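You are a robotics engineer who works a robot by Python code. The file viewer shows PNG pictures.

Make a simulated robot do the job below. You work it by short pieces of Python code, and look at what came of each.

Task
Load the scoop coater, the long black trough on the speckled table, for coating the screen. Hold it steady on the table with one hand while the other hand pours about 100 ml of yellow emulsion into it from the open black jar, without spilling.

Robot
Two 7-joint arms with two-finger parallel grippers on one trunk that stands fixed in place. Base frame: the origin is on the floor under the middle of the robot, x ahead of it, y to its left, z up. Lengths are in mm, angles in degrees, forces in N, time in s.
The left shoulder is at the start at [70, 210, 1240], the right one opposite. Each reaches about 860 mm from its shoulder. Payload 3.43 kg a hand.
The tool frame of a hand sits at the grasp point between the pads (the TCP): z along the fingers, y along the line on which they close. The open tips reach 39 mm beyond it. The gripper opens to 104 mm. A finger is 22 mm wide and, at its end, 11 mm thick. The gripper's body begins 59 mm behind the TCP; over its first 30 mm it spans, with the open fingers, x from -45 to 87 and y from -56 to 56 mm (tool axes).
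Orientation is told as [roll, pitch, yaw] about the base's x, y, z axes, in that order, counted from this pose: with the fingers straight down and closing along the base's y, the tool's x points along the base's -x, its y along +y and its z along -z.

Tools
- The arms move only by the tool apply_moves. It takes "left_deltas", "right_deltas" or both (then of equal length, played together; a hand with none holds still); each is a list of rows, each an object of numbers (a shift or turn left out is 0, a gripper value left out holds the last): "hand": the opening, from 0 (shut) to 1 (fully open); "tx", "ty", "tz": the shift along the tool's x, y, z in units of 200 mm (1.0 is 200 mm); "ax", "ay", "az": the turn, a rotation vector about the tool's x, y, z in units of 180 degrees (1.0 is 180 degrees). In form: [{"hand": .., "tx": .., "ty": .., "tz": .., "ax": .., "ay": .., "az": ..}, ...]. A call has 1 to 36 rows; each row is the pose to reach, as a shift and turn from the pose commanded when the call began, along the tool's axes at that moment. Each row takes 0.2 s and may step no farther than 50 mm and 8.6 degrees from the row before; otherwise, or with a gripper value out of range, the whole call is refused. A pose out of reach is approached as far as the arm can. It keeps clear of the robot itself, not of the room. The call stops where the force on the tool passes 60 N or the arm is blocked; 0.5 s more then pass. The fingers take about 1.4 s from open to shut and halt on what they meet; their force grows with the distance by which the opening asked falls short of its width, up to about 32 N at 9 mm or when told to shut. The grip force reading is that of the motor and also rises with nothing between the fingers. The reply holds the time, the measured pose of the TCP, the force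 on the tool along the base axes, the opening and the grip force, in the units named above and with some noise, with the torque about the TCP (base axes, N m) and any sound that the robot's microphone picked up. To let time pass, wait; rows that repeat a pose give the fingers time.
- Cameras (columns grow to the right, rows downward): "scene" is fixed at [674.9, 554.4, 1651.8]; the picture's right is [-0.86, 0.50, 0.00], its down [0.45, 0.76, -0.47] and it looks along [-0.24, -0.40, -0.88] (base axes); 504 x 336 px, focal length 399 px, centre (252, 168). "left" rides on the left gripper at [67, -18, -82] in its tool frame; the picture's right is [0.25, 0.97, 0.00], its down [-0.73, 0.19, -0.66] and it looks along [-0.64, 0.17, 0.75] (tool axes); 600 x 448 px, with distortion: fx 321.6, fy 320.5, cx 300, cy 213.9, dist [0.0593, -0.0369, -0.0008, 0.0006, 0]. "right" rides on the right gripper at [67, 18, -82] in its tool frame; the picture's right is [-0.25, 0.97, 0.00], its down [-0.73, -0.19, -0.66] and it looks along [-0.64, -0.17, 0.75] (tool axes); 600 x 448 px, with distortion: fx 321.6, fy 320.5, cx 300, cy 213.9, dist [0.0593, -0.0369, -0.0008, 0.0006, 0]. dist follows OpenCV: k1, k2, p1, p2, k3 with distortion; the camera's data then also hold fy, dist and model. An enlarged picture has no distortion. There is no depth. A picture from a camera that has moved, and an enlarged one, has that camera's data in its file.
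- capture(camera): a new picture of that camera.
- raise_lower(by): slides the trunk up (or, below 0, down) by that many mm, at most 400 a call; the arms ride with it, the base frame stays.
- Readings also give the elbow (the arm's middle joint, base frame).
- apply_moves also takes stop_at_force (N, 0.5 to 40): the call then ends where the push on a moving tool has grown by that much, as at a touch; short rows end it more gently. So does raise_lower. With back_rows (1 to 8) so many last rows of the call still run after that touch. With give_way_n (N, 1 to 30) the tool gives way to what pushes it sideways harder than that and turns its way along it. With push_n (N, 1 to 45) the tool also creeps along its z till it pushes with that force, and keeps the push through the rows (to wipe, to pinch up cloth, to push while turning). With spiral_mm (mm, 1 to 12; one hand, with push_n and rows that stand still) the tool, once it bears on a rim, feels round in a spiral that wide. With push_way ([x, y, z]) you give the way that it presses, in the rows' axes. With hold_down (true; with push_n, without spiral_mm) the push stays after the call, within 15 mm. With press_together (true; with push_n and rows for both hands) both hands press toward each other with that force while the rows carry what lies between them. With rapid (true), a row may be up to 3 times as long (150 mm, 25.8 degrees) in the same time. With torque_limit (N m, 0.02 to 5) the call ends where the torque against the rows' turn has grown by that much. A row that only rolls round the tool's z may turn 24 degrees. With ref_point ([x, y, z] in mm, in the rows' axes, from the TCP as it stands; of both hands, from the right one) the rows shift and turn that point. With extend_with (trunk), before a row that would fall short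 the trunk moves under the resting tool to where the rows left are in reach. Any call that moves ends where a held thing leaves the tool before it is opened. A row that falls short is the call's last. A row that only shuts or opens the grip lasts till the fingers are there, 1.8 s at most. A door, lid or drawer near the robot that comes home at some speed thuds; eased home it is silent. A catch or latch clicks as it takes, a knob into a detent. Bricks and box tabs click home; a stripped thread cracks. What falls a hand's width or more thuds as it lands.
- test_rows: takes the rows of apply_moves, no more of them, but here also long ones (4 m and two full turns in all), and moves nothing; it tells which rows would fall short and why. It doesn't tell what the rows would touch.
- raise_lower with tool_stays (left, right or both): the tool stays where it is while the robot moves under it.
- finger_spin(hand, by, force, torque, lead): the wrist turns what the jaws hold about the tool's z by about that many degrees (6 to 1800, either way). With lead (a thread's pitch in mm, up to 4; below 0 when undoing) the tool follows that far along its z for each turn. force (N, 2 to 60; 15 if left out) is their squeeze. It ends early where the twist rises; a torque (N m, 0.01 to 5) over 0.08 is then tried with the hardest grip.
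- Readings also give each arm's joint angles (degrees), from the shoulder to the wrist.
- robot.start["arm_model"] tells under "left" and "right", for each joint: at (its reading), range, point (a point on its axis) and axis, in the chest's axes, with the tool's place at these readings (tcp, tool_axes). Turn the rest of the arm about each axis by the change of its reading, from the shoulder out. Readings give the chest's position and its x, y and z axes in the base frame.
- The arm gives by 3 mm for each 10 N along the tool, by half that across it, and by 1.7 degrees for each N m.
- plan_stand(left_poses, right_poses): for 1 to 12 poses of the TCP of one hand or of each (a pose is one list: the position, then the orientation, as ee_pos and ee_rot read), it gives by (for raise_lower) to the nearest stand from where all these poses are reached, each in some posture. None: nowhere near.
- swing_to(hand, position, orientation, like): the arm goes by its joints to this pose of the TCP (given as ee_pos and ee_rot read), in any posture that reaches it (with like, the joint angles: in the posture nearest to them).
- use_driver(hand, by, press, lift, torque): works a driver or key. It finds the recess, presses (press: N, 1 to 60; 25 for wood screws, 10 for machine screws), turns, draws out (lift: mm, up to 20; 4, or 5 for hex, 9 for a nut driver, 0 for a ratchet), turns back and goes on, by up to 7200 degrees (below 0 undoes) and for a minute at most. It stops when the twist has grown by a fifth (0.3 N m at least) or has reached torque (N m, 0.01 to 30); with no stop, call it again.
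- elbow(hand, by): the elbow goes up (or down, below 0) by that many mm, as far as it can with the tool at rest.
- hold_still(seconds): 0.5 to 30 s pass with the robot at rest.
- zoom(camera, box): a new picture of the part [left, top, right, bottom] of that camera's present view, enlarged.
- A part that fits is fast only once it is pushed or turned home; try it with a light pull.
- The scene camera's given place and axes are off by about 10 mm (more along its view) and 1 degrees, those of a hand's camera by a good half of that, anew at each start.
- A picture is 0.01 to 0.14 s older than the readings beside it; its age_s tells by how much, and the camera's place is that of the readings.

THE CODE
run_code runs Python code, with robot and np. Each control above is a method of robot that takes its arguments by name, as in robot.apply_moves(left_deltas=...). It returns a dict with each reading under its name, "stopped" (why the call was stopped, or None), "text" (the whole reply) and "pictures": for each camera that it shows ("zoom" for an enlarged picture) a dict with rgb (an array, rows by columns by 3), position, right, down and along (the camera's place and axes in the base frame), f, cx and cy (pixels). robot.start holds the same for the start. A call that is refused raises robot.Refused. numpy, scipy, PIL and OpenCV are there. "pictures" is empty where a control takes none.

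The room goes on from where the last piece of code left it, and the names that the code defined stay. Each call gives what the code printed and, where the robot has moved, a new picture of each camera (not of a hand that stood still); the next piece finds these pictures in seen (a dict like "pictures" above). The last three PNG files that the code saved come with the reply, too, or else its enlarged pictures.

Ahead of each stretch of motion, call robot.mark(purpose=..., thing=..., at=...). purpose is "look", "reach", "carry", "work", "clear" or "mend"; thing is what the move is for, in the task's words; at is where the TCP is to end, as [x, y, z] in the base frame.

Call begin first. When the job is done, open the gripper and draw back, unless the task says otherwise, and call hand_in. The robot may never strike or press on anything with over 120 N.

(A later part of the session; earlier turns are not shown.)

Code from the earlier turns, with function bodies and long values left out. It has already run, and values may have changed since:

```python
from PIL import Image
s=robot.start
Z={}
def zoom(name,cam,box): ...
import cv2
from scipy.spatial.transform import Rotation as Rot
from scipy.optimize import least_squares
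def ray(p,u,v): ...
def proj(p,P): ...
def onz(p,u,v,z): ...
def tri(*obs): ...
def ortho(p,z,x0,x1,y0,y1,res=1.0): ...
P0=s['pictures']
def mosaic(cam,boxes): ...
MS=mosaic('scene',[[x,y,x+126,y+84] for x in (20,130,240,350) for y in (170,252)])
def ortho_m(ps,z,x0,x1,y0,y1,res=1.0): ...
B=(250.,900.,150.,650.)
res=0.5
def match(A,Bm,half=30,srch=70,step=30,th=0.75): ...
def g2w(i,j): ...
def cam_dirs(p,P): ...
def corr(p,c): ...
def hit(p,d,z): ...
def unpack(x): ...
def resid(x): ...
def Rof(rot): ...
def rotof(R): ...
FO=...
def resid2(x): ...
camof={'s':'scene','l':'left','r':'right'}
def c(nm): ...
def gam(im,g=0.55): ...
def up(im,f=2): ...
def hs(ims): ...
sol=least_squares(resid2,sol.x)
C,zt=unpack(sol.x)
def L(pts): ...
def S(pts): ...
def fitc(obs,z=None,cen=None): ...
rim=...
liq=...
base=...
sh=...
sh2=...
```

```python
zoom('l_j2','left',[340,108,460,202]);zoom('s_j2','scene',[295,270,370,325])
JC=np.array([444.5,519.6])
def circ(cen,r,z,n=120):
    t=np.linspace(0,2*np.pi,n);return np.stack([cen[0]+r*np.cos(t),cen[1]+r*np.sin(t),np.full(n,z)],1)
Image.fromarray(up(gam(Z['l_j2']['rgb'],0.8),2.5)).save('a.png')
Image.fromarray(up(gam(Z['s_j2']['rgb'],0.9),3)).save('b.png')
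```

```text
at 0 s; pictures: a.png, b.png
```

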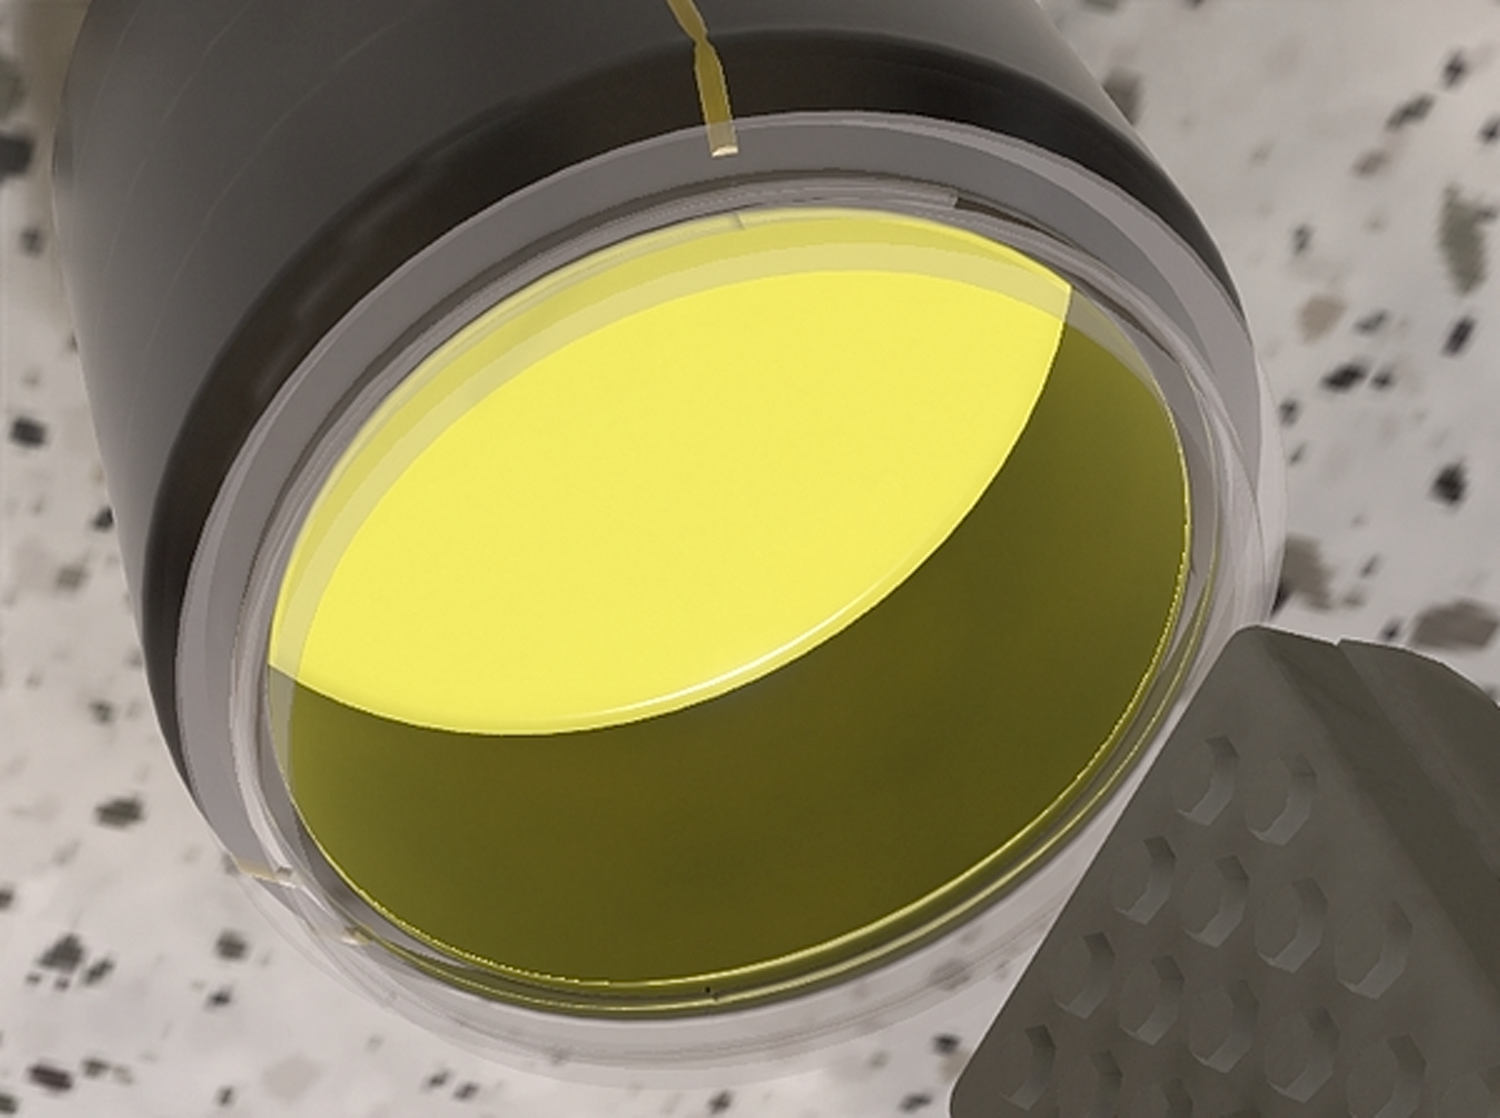

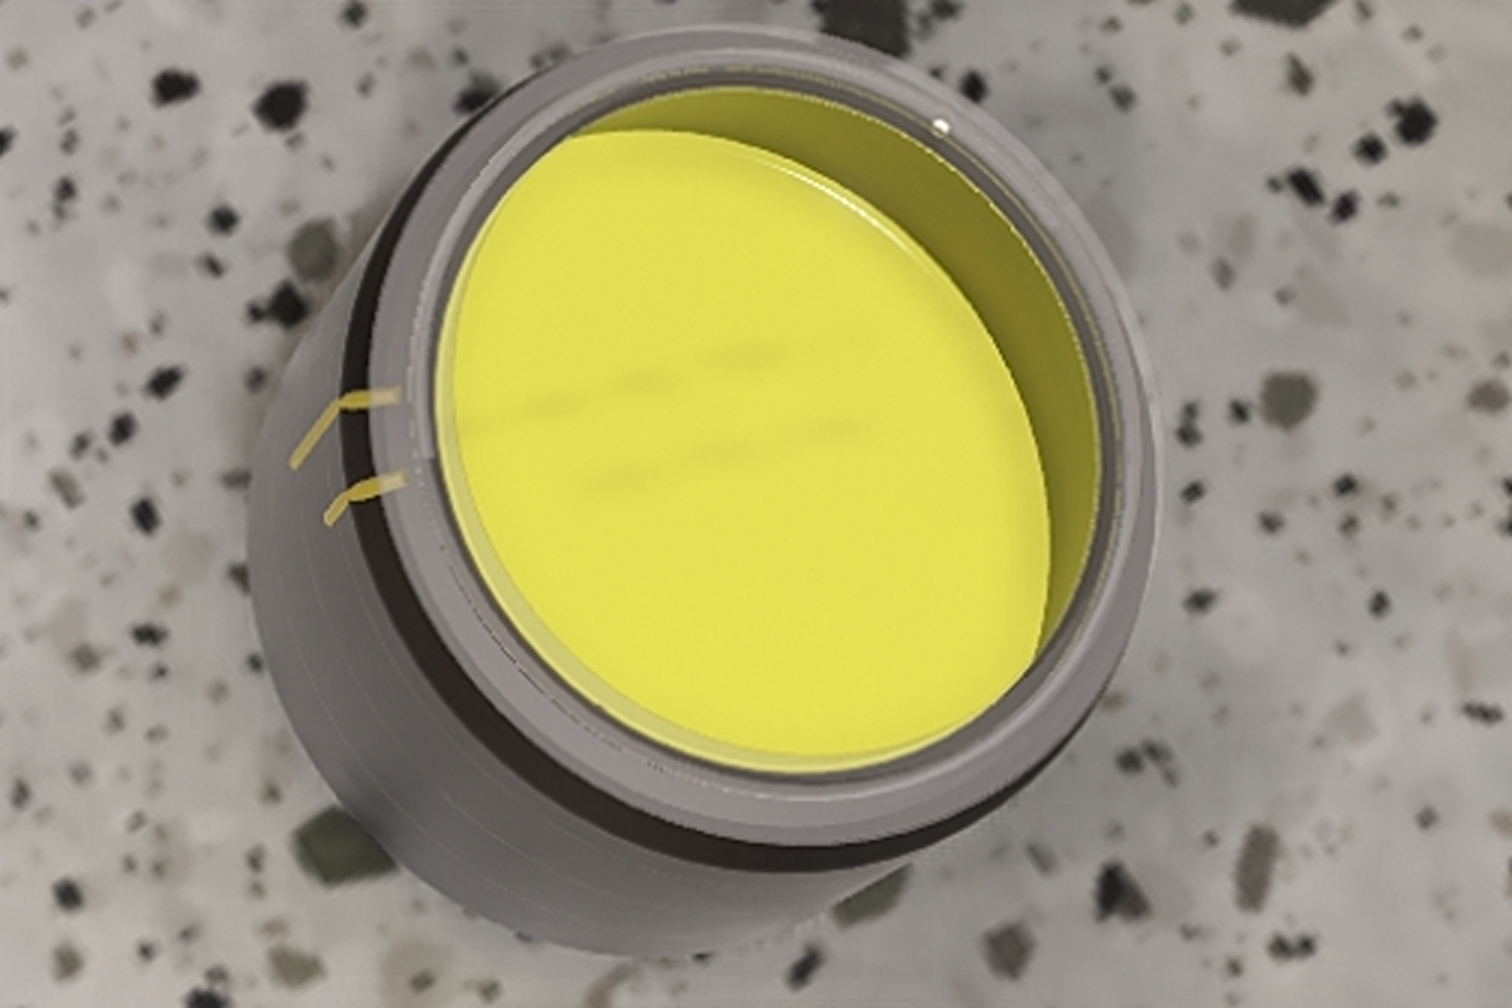

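```python
def L2(pts): return [(c('l_j2'),(u-.75)/2.5,(v-.75)/2.5) for u,v in pts]
def S2(pts): return [(c('s_j2'),(u-1)/3,(v-1)/3) for u,v in pts]
ti=L2([(860,270),(700,292),(560,358),(420,472),(330,595),(295,700),(1000,292),(1065,322)])+S2([(810,754),(700,732),(600,672),(510,562),(462,440),(455,360)])
to=L2([(860,243),(700,262),(560,328),(420,440),(320,565),(1000,262),(660,1090),(500,1062),(390,1005),(850,1050)])
bi=L2([(1188,520),(1150,680),(1000,855),(800,958),(620,982),(450,948),(330,860),(850,210),(700,215),(500,305),(330,485),(272,620)])+S2([(740,87),(900,130),(1040,270),(1100,470),(1070,620),(800,772),(600,695),(470,520),(436,380)])
for n,o in (('top in',ti),('top out',to),('black in',bi)): print(n,fitc(o,cen=JC),fitc(o))
im=up(gam(Z['l_j2']['rgb'],0.8),2.5)
for o,col in((ti,(255,0,0)),(to,(0,0,255)),(bi,(0,255,0))):
    x,_=fitc(o,cen=JC);cv2.polylines(im,[(proj(c('l_j2'),circ(JC,x[3],x[2]))*2.5+.75).round().astype(np.int32)],True,col,1)
Image.fromarray(im).save('a.png')
```

```text
top in (array([  450. , 20373.5,   839.4,    35.7]), np.float64(0.49)) (array([443.7, 519.5, 842.7,  36.8]), np.float64(0.22))
top out (array([   450. , -13098.8,    840.7,     38.5]), np.float64(0.53)) (array([ 310.1,  387.9, 1101.4,    0. ]), np.float64(0.0))
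black in (array([  450. , 14098.3,   829.7,    36.5]), np.float64(0.78)) (array([443.6, 519.4, 830.2,  36.4]), np.float64(0.48))
at 0 s; pictures: a.png
```

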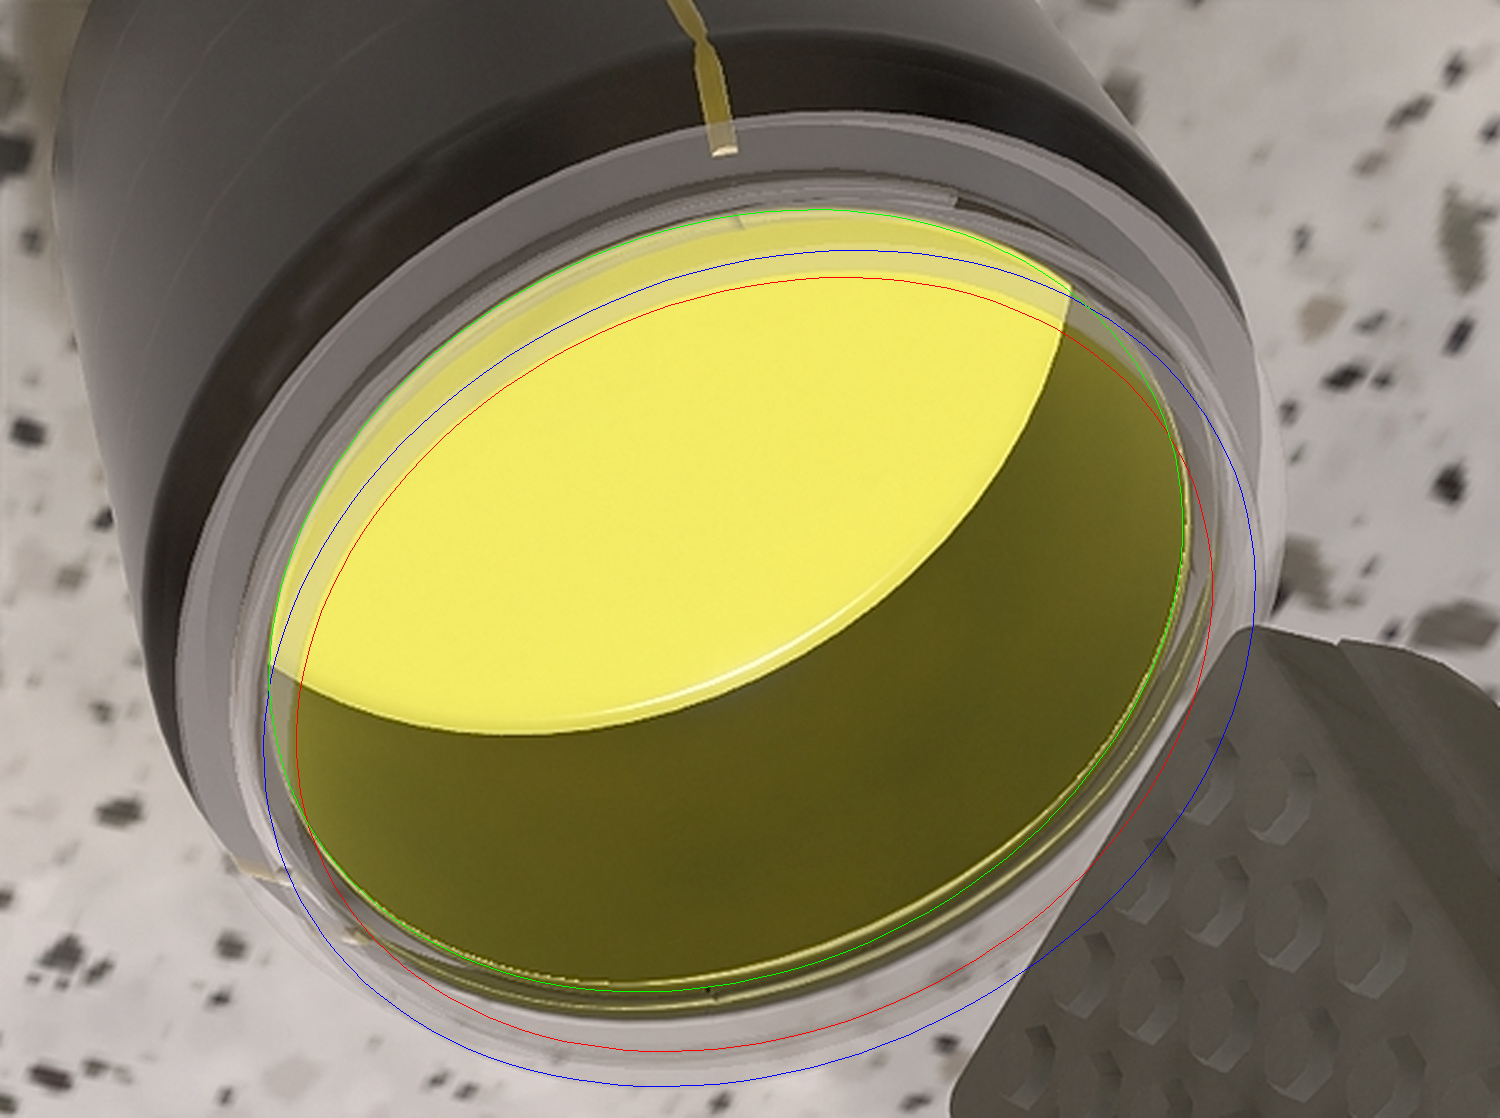

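```python
ZT=730.4
N0=np.array([528.0,317.9,ZT]);F0=np.array([762.5,192.3,ZT]);U=(F0-N0)/np.linalg.norm(F0-N0);EZ=np.array([0,0,1.]);NN=np.cross(EZ,U)
def T(s_,n_,h_): return N0+s_*U+n_*NN+h_*EZ
def toT(P): return ((np.asarray(P)-N0)@np.stack([U,NN,EZ],1))
print(U,NN,np.linalg.norm(F0-N0))
for P in ([529.2,294.5,732.4],[741.9,181.2,732.4],[546.5,328.8,732.4],[761.7,216,732.4],[544.9,326.9,735.4],[529.7,295.4,735.4],[516.2,297.7,730.5],[541.6,345.5,730.5],[522.9,308.6,775.1],[542.1,344.8,766.3],[514,291,764.9]): print(toT(P).round(1))
hh=np.arange(2.25,111,0.5);rr=np.interp(hh,[2,88,99.5,111],[43.7,43.7,36.5,36.5])
def vol_at(tilt,head=0):
    t=np.radians(tilt);lev=111*np.cos(t)-36.5*np.sin(t)+head
    x0=np.clip((hh*np.cos(t)-lev)/np.sin(t)/rr,-1,1)
    return (rr**2*(np.arccos(x0)-x0*np.sqrt(1-x0**2))).sum()*0.5/1000
print('V0',np.pi*43.7**2*44.1/1000,[(t,round(vol_at(t))) for t in range(56,92,2)])
AM=s['arm_model'];CH=np.array(s['chest position']);CA=np.array(s['chest axes']).T
def fk(h,q,dz=0):
    m=AM[h];R=np.eye(3);t=np.zeros(3);pts=[]
    for i in range(7):
        p=np.array(m['point'][i]);a=np.array(m['axis'][i]);a=a/np.linalg.norm(a)
        pts.append(R@p+t)
        Ri=Rot.from_rotvec(a*np.radians(q[i]-m['at'][i])).as_matrix()
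        t=t+R@(p-Ri@p);R=R@Ri
    o=CH+[0,0,dz]
    return CA@(R@np.array(m['tcp'])+t)+o,CA@R@np.array(m['tool_axes']).T,np.array(pts)@CA.T+o
def ik(h,P,R,q0,dz=0,w=0.01):
    rg=np.array(AM[h]['range']);q0=np.clip(q0,rg[:,0]+1.1,rg[:,1]-1.1)
    def f(q):
        p,r,_=fk(h,q,dz);return np.concatenate([p-P,np.degrees(Rot.from_matrix(r@R.T).as_rotvec())*3,(q-q0)*w])
    r=least_squares(f,q0,bounds=(rg[:,0]+1,rg[:,1]-1),max_nfev=60);return r.x,np.linalg.norm(r.fun[:6])
print(fk('left',s['left_joint angles'])[0],fk('right',s['right_joint angles'])[0])
def rv(a,deg): return Rot.from_rotvec(np.asarray(a,float)/np.linalg.norm(a)*np.radians(deg)).as_matrix()
def Rright(lean,th):
    R=np.stack([-U,NN,-EZ],1)
    return rv(U,lean)@rv(NN,-th)@R
for lean in (0,8,16,22):
  for th in (0,15,30):
    R=Rright(lean,th);P=T(30,-3,42)
    try: r=robot.plan_stand(right_poses=[list(P)+list(rotof(R))])['text']
    except Exception as e: r=str(e)
    print(lean,th,R[:,2].round(2),r)
```

```text
[ 0.88151909 -0.47214839  0.        ] [ 0.47214839  0.88151909 -0.        ] 266.0180632964611
[ 12.1 -20.1   2. ]
[253.1 -19.5   2. ]
[11.2 18.3  2. ]
[254.1  20.5   2. ]
[10.6 15.9  5. ]
[ 12.1 -19.    5. ]
[ -0.9 -23.4   0.1]
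[-1.  30.8  0.1]
[ -0.1 -10.6  44.7]
[-0.3 30.4 35.9]
[  0.4 -30.3  34.5]
V0 264.57654209135467 [(56, 322), (58, 299), (60, 277), (62, 255), (64, 233), (66, 212), (68, 192), (70, 172), (72, 153), (74, 135), (76, 118), (78, 101), (80, 85), (82, 71), (84, 57), (86, 44), (88, 32), (90, 21)]
[ 369.7677881   405.01674955 1030.52266284] [ 373.19867421   29.90287948 1089.39971419]
0 0 [ 0.  0. -1.] by: None
0 15 [ 0.23 -0.12 -0.97] by: None
0 30 [ 0.44 -0.24 -0.87] by: None
8 0 [ 0.07  0.12 -0.99] by: None
8 15 [ 0.29 -0.   -0.96] by: None
8 30 [ 0.5  -0.13 -0.86] by: None
16 0 [ 0.13  0.24 -0.96] by: None
16 15 [ 0.35  0.11 -0.93] by: None
16 30 [ 0.55 -0.03 -0.83] by: None
22 0 [ 0.18  0.33 -0.93] by: None
22 15 [ 0.4  0.2 -0.9] by: None
22 30 [ 0.59  0.05 -0.8 ] by: None
at 0 s; pictures: scene
```

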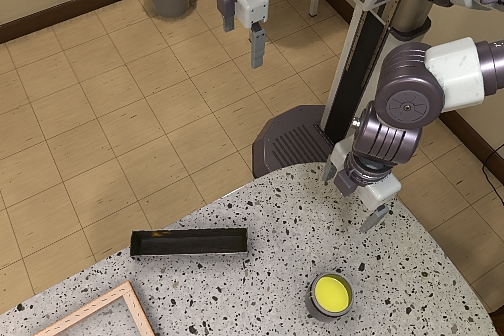

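```python
import time
def ps(**k):
    try: return robot.plan_stand(**k)['text']
    except Exception as e: return str(e)
def pose(P,R): return [float(v) for v in list(P)+list(rotof(R))]
qr0=np.array(s['right_joint angles']);ql0=np.array(s['left_joint angles'])
t0=time.time()
for lean in (16,22,30,45,60):
  for th in (0,20):
    R=Rright(lean,th);P=T(30,-3,42)
    out=[]
    for dz in (-100,-200,-300,-400):
        q,e=ik('right',P,R,qr0,dz);out.append((dz,round(e,1),q.round().astype(int).tolist()))
    print(lean,th,ps(right_poses=[pose(P,R)]) if lean>22 else '',*out)
print(time.time()-t0)
print(ps(right_poses=[[376,33,900,0,0,0]]))
```

```text
16 0  (-100, np.float64(55.2), [79, -22, -104, 48, -46, -4, -171]) (-200, np.float64(48.5), [88, -22, -94, 50, -58, -3, -171]) (-300, np.float64(48.2), [105, -22, -101, 54, -55, 14, -158]) (-400, np.float64(51.6), [121, -22, -110, 55, -45, 32, -145])
16 20  (-100, np.float64(64.0), [76, -22, -100, 55, -49, -30, -171]) (-200, np.float64(58.7), [83, -22, -88, 58, -63, -30, -171]) (-300, np.float64(60.7), [98, -22, -88, 60, -68, -17, -163]) (-400, np.float64(63.9), [116, -22, -94, 60, -65, 2, -155])
22 0  (-100, np.float64(41.5), [79, -22, -106, 48, -42, -5, -171]) (-200, np.float64(34.1), [87, -22, -94, 50, -55, -4, -171]) (-300, np.float64(33.8), [103, -22, -99, 54, -55, 11, -159]) (-400, np.float64(37.2), [120, -22, -108, 55, -46, 28, -147])
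22 20  (-100, np.float64(51.1), [75, -22, -101, 55, -46, -31, -171]) (-200, np.float64(45.3), [82, -22, -87, 58, -60, -33, -171]) (-300, np.float64(47.6), [97, -22, -87, 61, -67, -21, -162]) (-400, np.float64(50.8), [115, -22, -93, 61, -65, -2, -154])
30 0 by: None (-100, np.float64(23.8), [78, -22, -108, 48, -37, -5, -171]) (-200, np.float64(15.2), [87, -22, -95, 50, -52, -5, -171]) (-300, np.float64(14.7), [102, -22, -97, 53, -54, 6, -161]) (-400, np.float64(18.2), [118, -22, -106, 54, -47, 24, -148])
30 20 by: None (-100, np.float64(34.6), [74, -22, -103, 56, -41, -33, -171]) (-200, np.float64(27.8), [80, -22, -87, 59, -57, -37, -171]) (-300, np.float64(30.7), [94, -22, -84, 62, -65, -27, -162]) (-400, np.float64(33.9), [113, -22, -91, 62, -64, -8, -152])
45 0 by: -300.0 (-100, np.float64(0.0), [80, -22, -123, 52, -18, -5, -161]) (-200, np.float64(0.0), [94, -19, -116, 64, -26, -5, -153]) (-300, np.float64(0.0), [105, -17, -110, 68, -32, 0, -147]) (-400, np.float64(0.0), [116, -17, -105, 66, -37, 10, -144])
45 20 by: -300.0 (-100, np.float64(7.3), [72, -22, -109, 57, -28, -37, -171]) (-200, np.float64(0.0), [82, -22, -97, 63, -46, -39, -164]) (-300, np.float64(0.4), [88, -22, -81, 65, -61, -41, -163]) (-400, np.float64(4.5), [108, -22, -86, 65, -63, -22, -149])
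60 0 by: -300.0 (-100, np.float64(0.0), [74, -15, -123, 58, 1, -14, -171]) (-200, np.float64(0.0), [87, -12, -117, 73, -8, -18, -163]) (-300, np.float64(0.0), [99, -10, -110, 79, -17, -17, -155]) (-400, np.float64(0.0), [109, -9, -103, 79, -26, -10, -148])
60 20 by: -300.0 (-100, np.float64(0.0), [74, -22, -126, 61, -6, -41, -162]) (-200, np.float64(0.0), [92, -22, -122, 74, -22, -42, -144]) (-300, np.float64(0.0), [105, -21, -114, 80, -33, -36, -133]) (-400, np.float64(0.0), [118, -19, -107, 80, -40, -26, -128])
2.606147527694702
by: 0.0
at 0 s; pictures: scene
```

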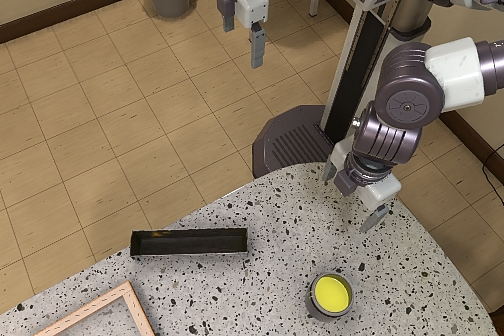

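```python
def intool(nm,h):
    p=c(nm);R=Rof(s[h+'_ee_rot']);q=dict(p);q['position']=R.T@(p['position']-np.array(s[h+'_ee_pos']))
    for k in('right','down','along'):q[k]=R.T@p[k]
    return q
a_,b_=intool('s_rf','right'),intool('s_lf','left')
print('purple corner',tri((a_,131,81),(b_,181,183)),'white low corner',tri((a_,234,128),(b_,271,231)),'screw',tri((a_,275,165),(b_,309.5,251.5)))
def Rr(lean):
    a=np.radians(lean);z=np.sin(a)*NN-np.cos(a)*EZ;x=np.cos(a)*NN+np.sin(a)*EZ
    return np.stack([x,np.cross(z,x),z],1)
def Rl(psi,phi):
    f=np.array([np.cos(np.radians(psi)),np.sin(np.radians(psi)),0]);a=np.radians(phi)
    z=np.cos(a)*f-np.sin(a)*EZ;x=np.sin(a)*f+np.cos(a)*EZ
    return np.stack([x,np.cross(z,x),z],1)
def slerp(R0,R1,t): return Rot.from_rotvec(Rot.from_matrix(R1@R0.T).as_rotvec()*t).as_matrix()@R0
PHI=20;HG=55;BACK=12
def jar_pose(lip,pdir,tilt,psi):
    d=np.array([np.cos(np.radians(pdir)),np.sin(np.radians(pdir)),0]);Q=rv(np.cross(EZ,d),tilt);R=Q@Rl(psi,PHI)
    cen=lip-Q@((111-HG)*EZ+38*d);return cen-BACK*R[:,2],R
for dz in (-120,-200,-280):
    print('dz',dz)
    for lean in (50,58):
        R=Rr(lean);P=T(0,-5,36)-30*R[:,2];q,e=ik('right',P,R,qr0+[0,0,0,0,0,0,118],dz);print(' R',lean,round(e,1),q.round(),fk('right',q,dz)[2][3].round())
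    for psi in (-15,10):
        R=Rl(psi,PHI);P=np.array([*JC,ZT+HG])-BACK*R[:,2];q,e=ik('left',P,R,ql0+[0,0,0,0,0,0,-170],dz);print(' L',psi,round(e,1),q.round(),fk('left',q,dz)[2][3].round())
    for tilt,psi,hh_ in ((0,-55,160),(30,-45,140),(60,-33,100),(75,-30,80)):
        P,R=jar_pose(T(185,0,hh_),-28.2,tilt,psi);q,e=ik('left',P,R,q,dz);print(' pour',tilt,round(e,1),q.round(),fk('left',q,dz)[2][3].round(),toT(P).round())
```

```text
purple corner (array([-43.5,  15.3, -67.1]), [0.1, 0.1]) white low corner (array([-18.5,  52. , -60.3]), [1.4, 1.4]) screw (array([ -5.9,  66.3, -48.3]), [0.4, 0.4])
dz -120
 R 50 0.0 [  88.  -18. -127.   73.  -12.  -18.  -62.] [ 401.  -79. 1092.]
 R 58 0.0 [  85.  -15. -130.   75.    1.  -24.  -68.] [ 404.  -94. 1072.]
 L -15 0.0 [ -50.   72.   12.   96.   12.   16. -113.] [  10.  549. 1032.]
 L 10 0.0 [ -45.   72.   -2.  111.   30.  -20. -113.] [  14.  547. 1022.]
 pour 0 0.0 [  47.   49.  -45.   71.  -42.   24. -136.] [269. 462. 967.] [137.   5. 108.]
 pour 30 0.0 [  63.   49.  -52.   78.  -66.    1. -111.] [ 303.  461. 1022.] [117.   3. 119.]
 pour 60 0.0 [ 87.  33. -84.  59. -83.   1. -94.] [ 385.  377. 1109.] [115.   1. 117.]
 pour 75 0.0 [  96.   10. -127.   30.  -82.   34.  -99.] [ 425.  248. 1137.] [122.   0. 114.]
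dz -200
 R 50 0.0 [  99.  -16. -121.   80.  -18.  -16.  -55.] [ 404.  -87. 1077.]
 R 58 0.0 [  95.  -13. -123.   84.   -7.  -24.  -62.] [ 412. -106. 1055.]
 L -15 0.0 [-20. 104. -52. 103.  52.   6. -91.] [ 111.  559. 1096.]
 L 10 0.0 [-24. 103. -46. 120.  56. -29. -99.] [ 113.  560. 1085.]
 pour 0 19.5 [-65. 143.   3.  85.  49.  13. -70.] [ 340.  424. 1133.] [137.   5. 108.]
 pour 30 0.0 [-54. 146.   9.  89.  15.  24. -58.] [ 327.  404. 1193.] [117.   3. 119.]
 pour 60 12.1 [-65. 146.  53.  77. -57.  26. -73.] [ 358.  388. 1155.] [115.   1. 117.]
 pour 75 53.2 [-65. 146.  55.  79. -63.  23. -72.] [ 358.  387. 1156.] [122.   0. 114.]
dz -280
 R 50 0.0 [ 108.  -14. -114.   84.  -24.  -12.  -50.] [ 396.  -98. 1054.]
 R 58 0.0 [ 104.  -11. -116.   89.  -16.  -22.  -55.] [ 407. -117. 1033.]
 L -15 0.0 [  8. 113. -67. 111.  41.   9. -88.] [  67.  547. 1074.]
 L 10 0.0 [  2. 114. -61. 128.  44. -29. -90.] [  82.  545. 1079.]
 pour 0 0.0 [  77.   61.  -74.   86.  -31.   26. -108.] [267. 505. 926.] [137.   5. 108.]
 pour 30 0.0 [ 98.  53. -83.  82. -65.  17. -93.] [306. 474. 999.] [117.   3. 119.]
 pour 60 0.0 [ 114.   28. -111.   59.  -83.   27.  -90.] [ 372.  353. 1086.] [115.   1. 117.]
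 pour 75 7.1 [ 115.    7. -146.   39.  -83.   56.  -98.] [ 403.  238. 1088.] [122.   0. 114.]
at 0 s; pictures: none, as the robot has not moved
```

```python
PHI=15
def tool_roll(az,pitch,rho): return Rl(az,pitch)@rv([0,0,1],rho)
def jar_up(R): return R@np.array([np.cos(np.radians(PHI)),0,-np.sin(np.radians(PHI))])
def rho_for(tilt,pitch):
    ph,p=np.radians([PHI,pitch]);return np.degrees(np.arccos(np.clip((np.cos(np.radians(tilt))-np.sin(ph)*np.sin(p))/(np.cos(ph)*np.cos(p)),-1,1)))
def lip_off(R):
    u=jar_up(R);dn=-(EZ-u*u[2]);dn=dn/np.linalg.norm(dn) if np.linalg.norm(dn)>1e-3 else R[:,1]
    return BACK*R[:,2]+(111-HG)*u+38*dn
def family(h,P,R,dz,n=25):
    rg=np.array(AM[h]['range']);rng=np.random.default_rng(0);out=[]
    for i in range(n):
        q,e=ik(h,P,R,rng.uniform(rg[:,0],rg[:,1])*0.8,dz)
        if e<0.5: out.append((fk(h,q,dz)[2][3].round(),q.round()))
    return sorted(out,key=lambda a:a[0][2])
for dz in (-120,-220):
  for az,pitch in ((-40,15),):
    R=tool_roll(az,pitch,rho_for(76,pitch));P=T(140,6,68)-lip_off(R);u=jar_up(R)
    print(dz,az,pitch,P.round(),toT(P).round(),np.degrees(np.arctan2(u[1],u[0])).round(),ps(left_poses=[pose(P,R)]))
    for e,q in family('left',P,R,dz,40): print('  ',e,q)
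```

```text
-120 -40 15 [695. 304. 825.] [154.  66.  94.] -142.0 by: -300.0
   [304. 352. 892.] [ 41.  22.  27.  47. -74. -18. 103.]
   [310. 343. 892.] [ 42.  19.  34.  46. -77. -25.  99.]
   [289. 378. 895.] [ 39.  28.  10.  52. -67.  -4. 113.]
   [287. 382. 896.] [ 38.  29.   7.  53. -65.  -2. 114.]
   [327. 317. 897.] [ 46.  14.  55.  42. -81. -44.  88.]
   [285. 385. 897.] [ 38.  29.   6.  53. -64.  -1. 115.]
   [330. 312. 899.] [ 47.  13.  58.  42. -82. -47.  87.]
   [277. 403. 904.] [ 38.  34.  -6.  57. -57.   6. 123.]
   [350. 282. 912.] [ 53.   7.  83.  42. -81. -70.  73.]
   [267. 429. 921.] [ 39.  40. -23.  61. -44.  15. 135.]
   [265. 437. 928.] [ 40.  42. -28.  63. -40.  17. 139.]
   [264. 445. 936.] [ 41.  44. -35.  64. -35.  19. 143.]
   [395. 189. 975.] [ 66.  -8.  99.  67.  -8. -98.  -4.]
   [396. 191. 977.] [ 66.  -8.  92.  67.  16. -98. -22.]
   [270. 470. 981.] [ 52.  52. -68.  67.  -8.  24. 164.]
   [273. 472. 990.] [ 55.  52. -75.  67.  -3.  24. 168.]
   [402. 231. 992.] [ 68.  -1.  86.  55.  61. -95. -61.]
   [ 404.  251. 1003.] [ 70.   2.  90.  50.  71. -90. -72.]
   [ 405.  270. 1014.] [ 73.   5.  96.  45.  77. -84. -82.]
   [ 405.  286. 1024.] [ 75.   8. 104.  43.  80. -76. -89.]
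   [ 301.  467. 1033.] [  72.   51. -113.   66.   24.   22. -171.]
   [ 301.  467. 1033.] [  72.   51. -113.   66.   24.   22. -171.]
   [ 301.  467. 1033.] [  72.   51. -113.   66.   24.   22. -171.]
   [ 301.  467. 1033.] [  72.   51. -113.   66.   24.   22. -171.]
   [ 301.  467. 1033.] [  72.   51. -113.   66.   24.   22. -171.]
   [ 301.  467. 1033.] [  72.   51. -113.   66.   24.   22. -171.]
   [ 301.  467. 1033.] [  72.   51. -113.   66.   24.   22. -171.]
   [ 301.  467. 1033.] [  72.   51. -113.   66.   24.   22. -171.]
   [ 301.  467. 1033.] [  72.   51. -113.   66.   24.   22. -171.]
   [ 402.  311. 1039.] [ 79.  12. 120.  41.  82. -61. -99.]
   [ 318.  456. 1049.] [  78.   48. -131.   63.   37.   18. -161.]
   [ 393.  346. 1055.] [  83.   20.  146.   43.   80.  -36. -112.]
-220 -40 15 [695. 304. 825.] [154.  66.  94.] -142.0 by: -300.0
   [313. 369. 813.] [ 44.  25.  21.  64. -79. -19. 125.]
   [321. 355. 813.] [ 46.  22.  28.  62. -83. -25. 121.]
   [297. 395. 818.] [ 43.  31.   9.  67. -71. -10. 131.]
   [293. 404. 821.] [ 42.  33.   5.  68. -69.  -7. 133.]
   [293. 403. 821.] [ 42.  33.   5.  68. -69.  -7. 133.]
   [283. 422. 830.] [ 42.  37.  -4.  70. -62.  -1. 138.]
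   [270. 451. 851.] [ 43.  45. -19.  73. -50.   7. 147.]
   [266. 463. 865.] [ 45.  48. -28.  75. -44.  10. 151.]
   [264. 469. 872.] [ 46.  49. -32.  75. -40.  12. 154.]
   [403. 195. 893.] [  67.   -7.   66.   72.   56. -108.  -38.]
   [403. 200. 893.] [  67.   -6.   65.   71.   61. -109.  -41.]
   [403. 229. 894.] [  66.   -1.   57.   62.   83. -113.  -58.]
   [403. 225. 894.] [  66.   -2.   58.   63.   80. -112.  -56.]
   [404. 179. 897.] [  68.  -10.   73.   76.   39. -107.  -25.]
   [404. 176. 898.] [  69.  -10.   74.   77.   34. -106.  -22.]
   [405. 166. 906.] [  70.  -12.   82.   79.   14. -106.   -8.]
   [407. 164. 910.] [  71.  -12.   87.   79.    4. -105.   -1.]
   [412. 174. 925.] [  75.  -10.  101.   77.  -33. -106.   23.]
   [413. 178. 926.] [  76.  -10.  103.   76.  -38. -106.   27.]
   [263. 496. 932.] [ 62.  58. -69.  79. -15.  18. 171.]
   [263. 496. 932.] [ 62.  58. -69.  79. -15.  18. 171.]
   [281. 496. 994.] [  86.   58. -113.   79.   12.   18. -171.]
   [281. 496. 994.] [  86.   58. -113.   79.   12.   18. -171.]
   [281. 496. 994.] [  86.   58. -113.   79.   12.   18. -171.]
   [281. 496. 994.] [  86.   58. -113.   79.   12.   18. -171.]
   [281. 496. 994.] [  86.   58. -113.   79.   12.   18. -171.]
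   [281. 496. 994.] [  86.   58. -113.   79.   12.   18. -171.]
   [281. 496. 994.] [  86.   58. -113.   79.   12.   18. -171.]
   [281. 496. 994.] [  86.   58. -113.   79.   12.   18. -171.]
   [281. 496. 994.] [  86.   58. -113.   79.   12.   18. -171.]
   [281. 496. 994.] [  86.   58. -113.   79.   12.   18. -171.]
   [ 286.  493. 1004.] [  90.   57. -120.   79.   16.   18. -168.]
at 0 s; pictures: scene
```

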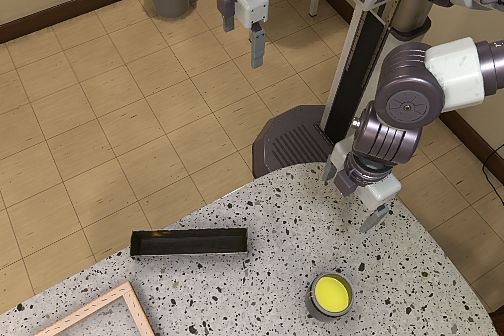

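```python
PHI=28;HG=62;BACK=14;PSI=-10;LEAN=52;DZ=-200
FL=np.diag([-1.,-1,1])
def Rld(az,pitch,rho=0): return Rl(az,pitch)@FL@rv([0,0,1],rho)
def jar_up(R): return R@np.array([-np.cos(np.radians(PHI)),0,-np.sin(np.radians(PHI))])
def lip_off(R):
    u=jar_up(R);dn=-(EZ-u*u[2]);dn=dn/np.linalg.norm(dn) if np.linalg.norm(dn)>1e-3 else -R[:,1]
    return BACK*R[:,2]+(111-HG)*u+38*dn
last=s
def cur(h): return np.array(last[h+'_ee_pos'],float),Rof(last[h+'_ee_rot'])
def rows(h,poses,hands=None,ref=None):
    P,R=ref or cur(h);out=[]
    for i,(p,r) in enumerate(poses):
        t=R.T@(p-P)/200;a=Rot.from_matrix(R.T@r).as_rotvec()/np.pi
        d=dict(zip(('tx','ty','tz','ax','ay','az'),map(float,[*t,*a])))
        if hands is not None: d['hand']=float(hands[i])
        out.append(d)
    return out
def ss(t): t=np.clip(t,0,1);return t*t*(3-2*t)
def line(P0_,R0_,P1,R1,n): return [(P0_+(P1-P0_)*t,slerp(R0_,R1,t)) for t in ss(np.arange(1,n+1)/n)]
RR=Rr(LEAN);PR=T(1.7,6,33.5)-39*RR[:,2];PRpre=PR-55*RR[:,2]+15*EZ
RL=Rld(PSI,PHI);PL=np.array([*JC,ZT+HG])-BACK*RL[:,2];PLpre=PL-100*RL[:,2]
print(PR,PRpre,rotof(RR),PL,PLpre,rotof(RL))
n=24
lr=rows('left',line(*cur('left'),PLpre-DZ*EZ,RL,n));rr_=rows('right',line(*cur('right'),PRpre-DZ*EZ,RR,n),hands=np.interp(np.arange(n),[0,10],[0.93,0.3]))
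print(robot.test_rows(left_deltas=lr,right_deltas=rr_)['text'])
ex=[(PLpre,RL),(PL,RL)]
for az,rho,tp in ((-45,0,(160,100,105)),(-45,45,(160,85,100)),(-45,70,(160,62,98)),(-45,88,(160,62,98))):
    R=Rld(az,PHI,rho);ex.append((T(*tp),R));u=jar_up(R);print(rho,np.degrees(np.arccos(u[2])).round(1),np.degrees(np.arctan2(u[1],u[0])).round(),toT(T(*tp)+lip_off(R)).round())
print(robot.test_rows(left_deltas=rows('left',[(p-DZ*EZ,r) for p,r in ex]),right_deltas=rows('right',[(PRpre-DZ*EZ,RR)]+[(PR-DZ*EZ,RR)]*5))['text'])
print('wall',onz(corr(P0['scene'],C['scene']),470,150,0))
```

```text
[517.82121048 295.295248   787.91079754] [497.35802005 257.08968945 836.77217868] [   0.           52.         -118.17384371] [432.32652911 521.74651137 798.97260188] [345.37316562 537.07873541 845.91975816] [-7.9513867e-16 -6.2000000e+01 -1.0000000e+01]
every row is in reach
code16:29: RuntimeWarning: invalid value encountered in arccos
  R=Rld(az,PHI,rho);ex.append((T(*tp),R));u=jar_up(R);print(rho,np.degrees(np.arccos(u[2])).round(1),np.degrees(np.arctan2(u[1],u[0])).round(),toT(T(*tp)+lip_off(R)).round())
0 nan -40.0 [161.  60. 147.]
45 39.5 -146.0 [144.  28. 107.]
70 60.9 -153.0 [137.   8.  82.]
88 75.7 -159.0 [134.  16.  67.]
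every row is in reach
wall [-757.20591804  269.43470678    0.        ]
at 0 s; pictures: scene
```

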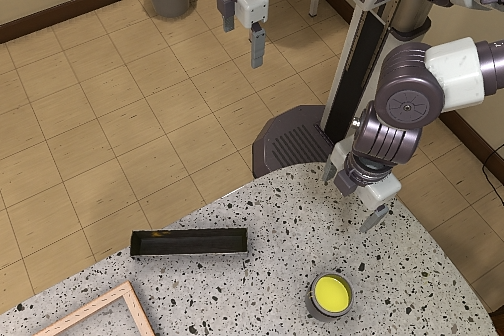

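```python
def show(r):
    global last
    last=r;print(r['text'])
robot.mark(purpose='reach',thing='scoop coater (right hand) and open black jar (left hand)',at=[float(v) for v in PRpre])
show(robot.apply_moves(left_deltas=lr,right_deltas=rr_))
V1={k:robot.capture(camera=k)['pictures'][k] for k in('left','right')};R1=last
if not last['stopped'] and np.linalg.norm(cur('left')[0]-(PLpre-DZ*EZ))<10 and np.linalg.norm(cur('right')[0]-(PRpre-DZ*EZ))<10:
    show(robot.raise_lower(by=DZ))
```

```text
time_s: 5.9
left_ee_pos: [343.6, 535.8, 1046.5]
left_ee_rot: [0.6, -62.0, -10.5]
left_contact_force: [-0.3, 0.2, -0.5]
left_ft_torque: [-0.01, 0.03, 0.03]
left_finger_gap: 104.2
left_grasp_force: 0.1
left_joint angles: [58.4, 121.7, -98.8, 120.6, 10.2, 10.1, 80.5]
left_elbow: [-70.1, 527.4, 1320.8]
right_ee_pos: [496.0, 254.9, 1036.8]
right_ee_rot: [0.0, 52.1, -118.0]
right_contact_force: [0.5, 0.3, -0.4]
right_ft_torque: [0.03, -0.02, 0.05]
right_finger_gap: 30.9
right_grasp_force: 0.1
right_joint angles: [89.8, -2.1, -95.7, 94.7, -37.3, -27.3, -67.7]
right_elbow: [424.1, -162.6, 1236.1]
left joints allow a turn about the tool's z of: [250.0, -90.0]
right joints allow a turn about the tool's z of: [240.0, -130.0]
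trunk travel left (down, up): [-735.0, 205.0]
chest position: [2.9, 4.2, 1239.8]
chest axes: [[1.0, 0.0, -0.0023], [0.0, 1.0, -0.0027], [0.0023, 0.0027, 1.0]]
time_s: 9.1
left_ee_pos: [344.6, 535.7, 847.7]
left_ee_rot: [0.6, -62.0, -10.4]
left_contact_force: [-0.9, 0.9, -0.4]
left_ft_torque: [-0.01, -0.04, -0.02]
left_finger_gap: 104.2
left_grasp_force: 0.0
left_joint angles: [58.8, 121.9, -98.5, 120.7, 9.6, 10.2, 80.6]
left_elbow: [-71.7, 528.5, 1120.5]
right_ee_pos: [495.7, 254.6, 839.9]
right_ee_rot: [0.0, 52.1, -118.0]
right_contact_force: [-0.7, 0.1, -0.4]
right_ft_torque: [-0.02, -0.02, -0.06]
right_finger_gap: 30.9
right_grasp_force: 0.0
right_joint angles: [90.1, -2.1, -95.7, 94.7, -37.4, -27.1, -67.4]
right_elbow: [423.4, -164.6, 1038.4]
trunk travel left (down, up): [-535.0, 405.0]
chest position: [1.7, 2.4, 1040.7]
chest axes: [[1.0, 0.0, -0.0023], [0.0, 1.0, -0.0027], [0.0023, 0.0027, 1.0]]
at 9 s; pictures: scene, right, left
```

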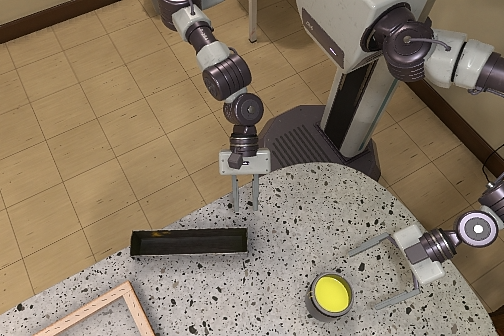

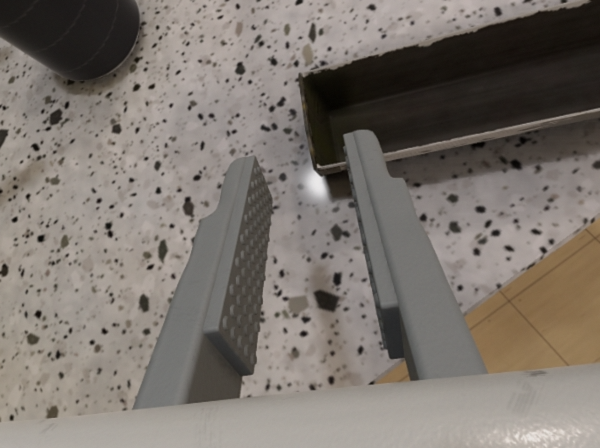

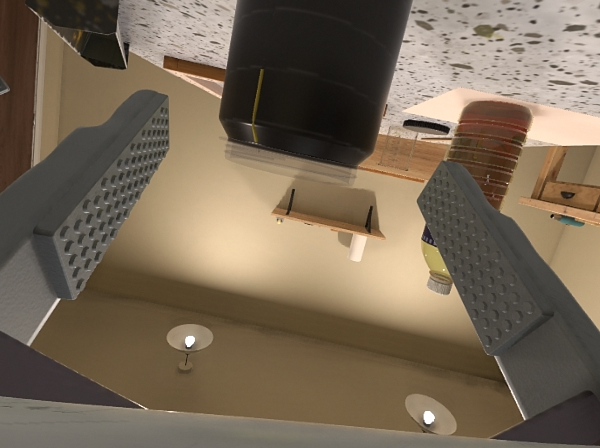

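```python
def draw(im,p,pts,col,f=1,closed=False):
    q=proj(p,np.array(pts))*f+(f-1)/2
    cv2.polylines(im,[(q*16).round().astype(np.int32)],closed,col,1,cv2.LINE_AA,4)
zoom('r_pre','right',[220,40,420,215]);p=c('r_pre');im=up(gam(Z['r_pre']['rgb'],0.6))
draw(im,p,[T(0,30.4,36),T(266,30.4,36),T(266,-30.4,36),T(0,-30.4,36)],(255,0,0),2,True)
draw(im,p,[T(12,19.5,2),T(254,19.5,2),T(254,-19.5,2),T(12,-19.5,2)],(0,255,0),2,True)
P,R=cur('right')
for sy in(-1,1): draw(im,p,[P+R@[dx,sy*15.45,39] for dx in(-11,11)],(0,0,255),2)
Image.fromarray(im).save('a.png')
zoom('l_pre','left',[180,0,450,200]);p=c('l_pre');im=up(gam(Z['l_pre']['rgb'],0.6))
for r_,h_ in((45.3,88),(39,111),(44,99),(45.3,40)): draw(im,p,circ(JC,r_,ZT+h_),(255,0,0),2)
Image.fromarray(im).save('b.png')
zoom('r_pre2','right',[280,0,600,240]);Image.fromarray(up(gam(Z['r_pre2']['rgb'],0.5))).save('c.png')
```

```text
at 9 s; pictures: a.png, b.png, c.png
```

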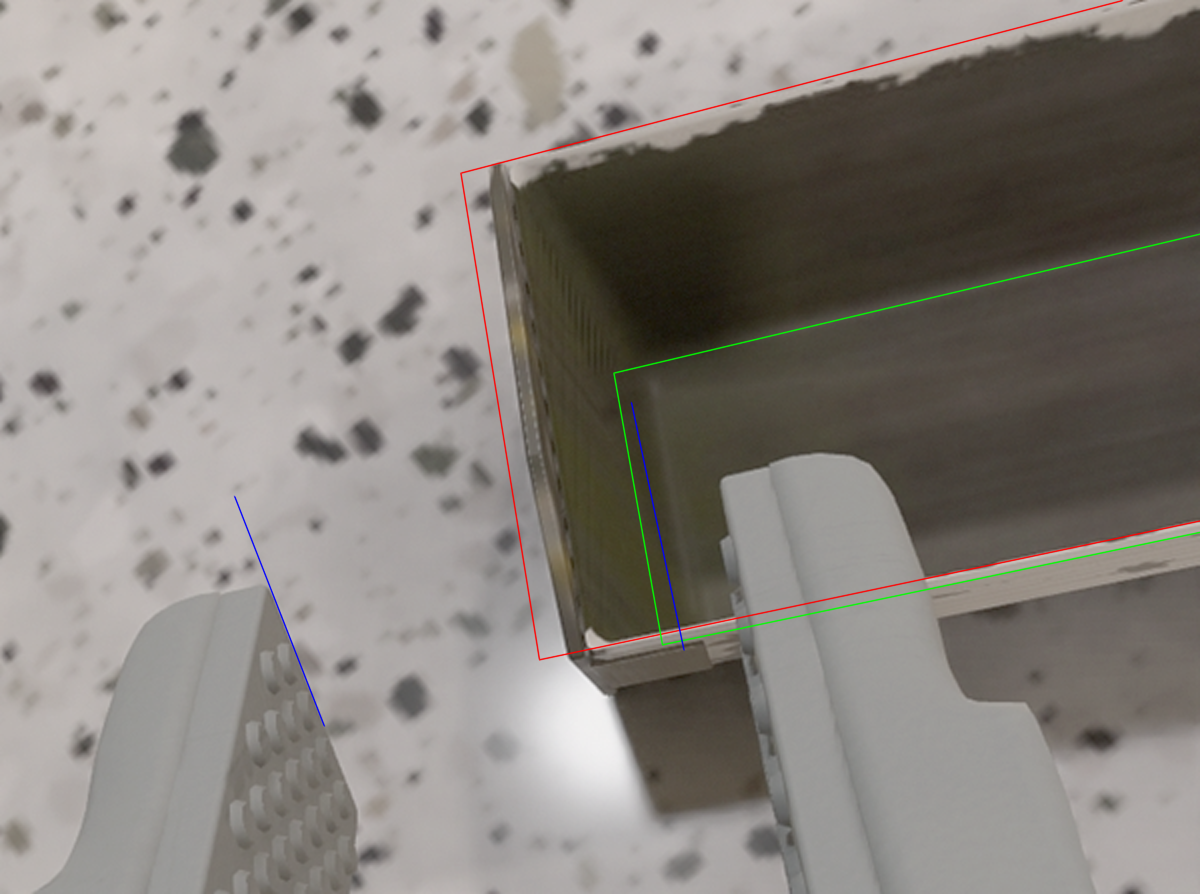

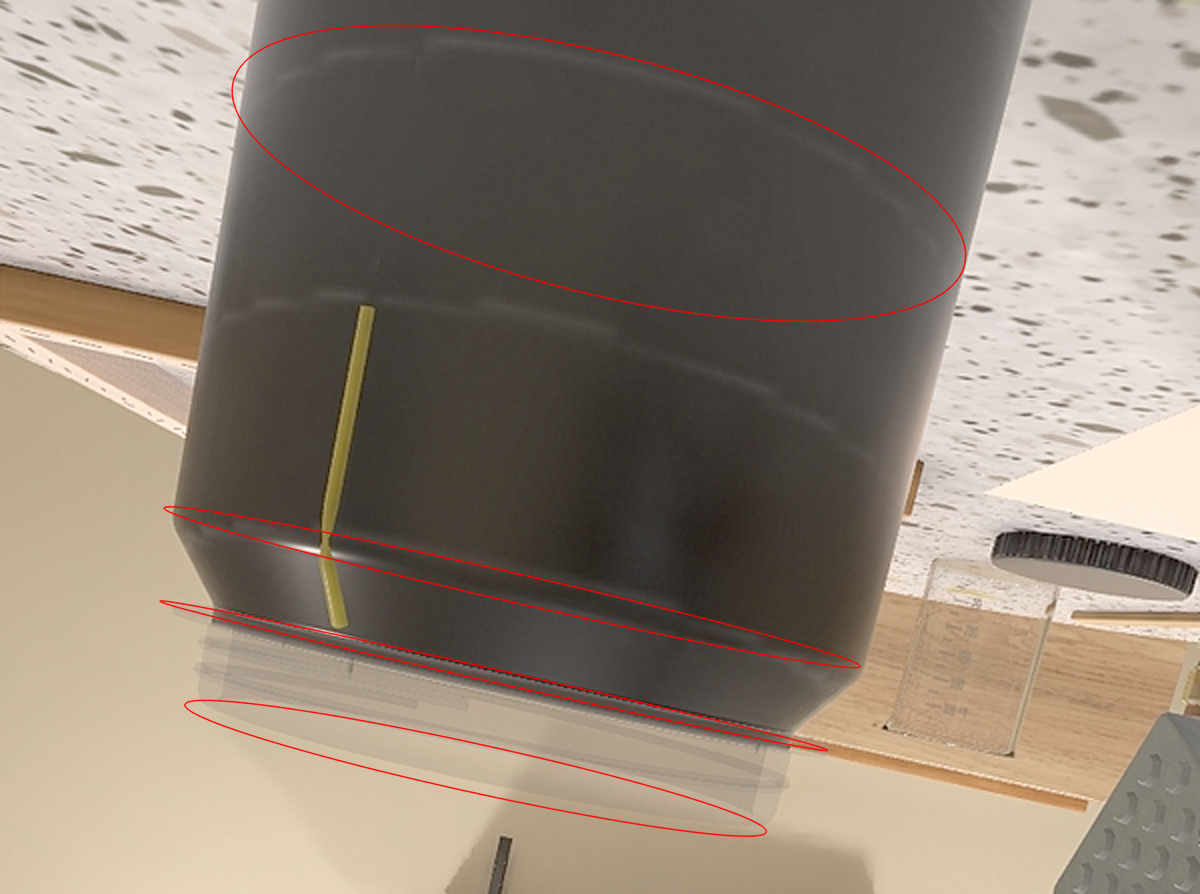

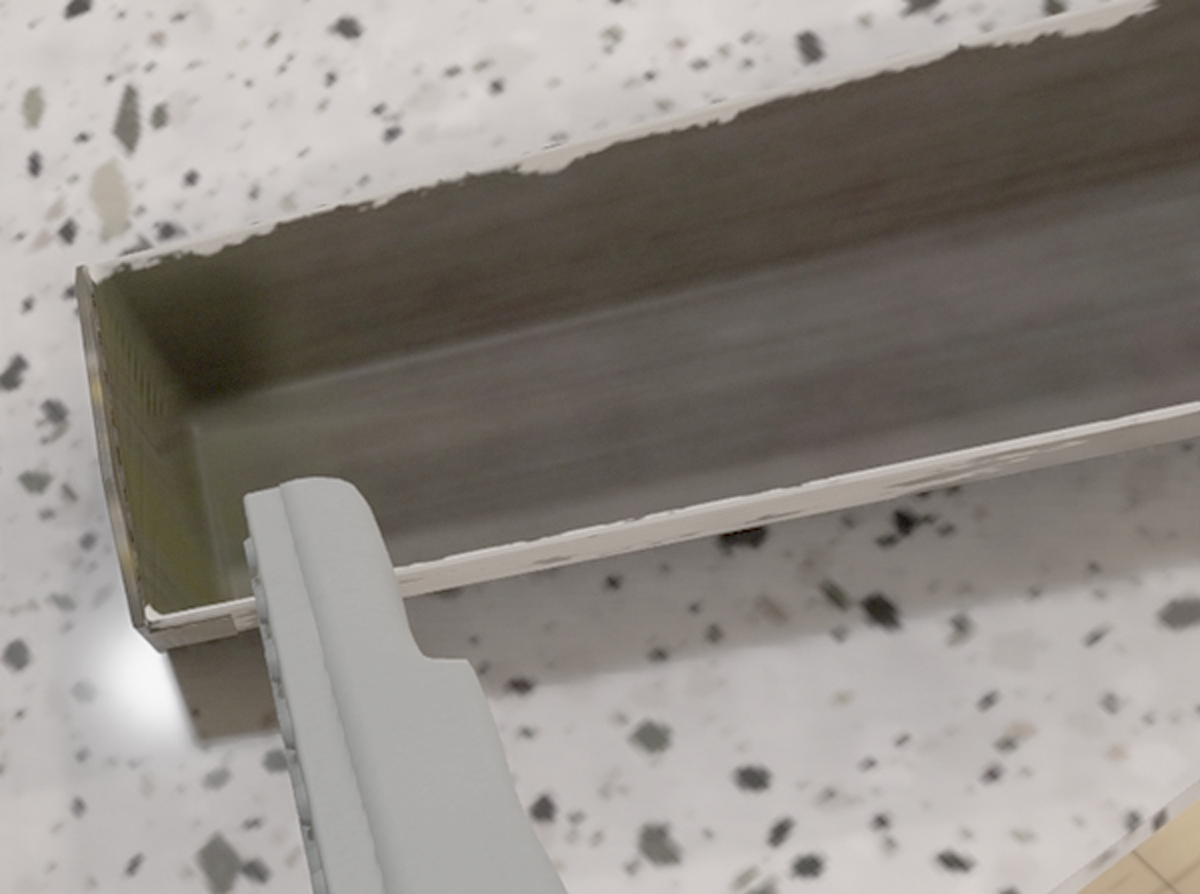

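```python
R2=last;V2={k:robot.capture(camera=k)['pictures'][k] for k in('left','right')}
zoom('s_rf2','scene',[195,175,291,239]);zoom('s_lf2','scene',[295,235,415,315])
ims=[]
for nm,h,g,zz in (('s_rf2','right',15.45,29),('s_lf2','left',52.1,39)):
    p=c(nm);im=up(gam(Z[nm]['rgb'],0.8));P,R=cur(h)
    for sy in(-1,1): draw(im,p,[P+R@[dx,sy*g,z_] for dx,z_ in((-11,0),(-11,zz),(11,zz),(11,0))],(255,0,0),2)
    draw(im,p,[T(0,30.4,36),T(266,30.4,36),T(266,-30.4,36),T(0,-30.4,36)],(0,255,0),2,True)
    ims.append(im)
Image.fromarray(ims[0]).save('a.png');Image.fromarray(ims[1]).save('b.png')
P,R=cur('right')
for uv,dx in(((266,585),11),((358,820),-11),((720,478),11)):
    o,d=ray(c('r_pre'),(uv[0]-.5)/2,(uv[1]-.5)/2);o=R.T@(o-P);d=R.T@d;print((o+d*(dx-o[0])/d[0]).round(1))
z0=ZT;OSc=ortho_m([corr(m,C['scene']) for m in MS],z0,*B,res)
pairs2=[]
for V,k in ((V1,'right'),(V2,'right'),(V1,'left')):
    pc=corr(V[k],C[k]);O=ortho_m([pc],z0,*B,res);m=match(O,OSc,srch=30,step=24)
    if len(m)<8: print('few');continue
    H,inl=cv2.findHomography(m[:,:2],m[:,2:4],cv2.RANSAC,2.0);m=m[inl[:,0]>0];print(k,len(m),np.median(m[:,2:4]-m[:,:2],0)*res)
    pairs2.append((V[k],k,cam_dirs(pc,g2w(m[:,0],m[:,1])),cam_dirs(corr(P0['scene'],C['scene']),g2w(m[:,2],m[:,3]))))
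```

```text
[ 11.  -11.1  23.8]
[-11.  -11.4  24.8]
[11.  20.6 24.4]
right 592 [ 3.  -2.5]
right 328 [ 4.5 -2. ]
few
at 9 s; pictures: a.png, b.png
```

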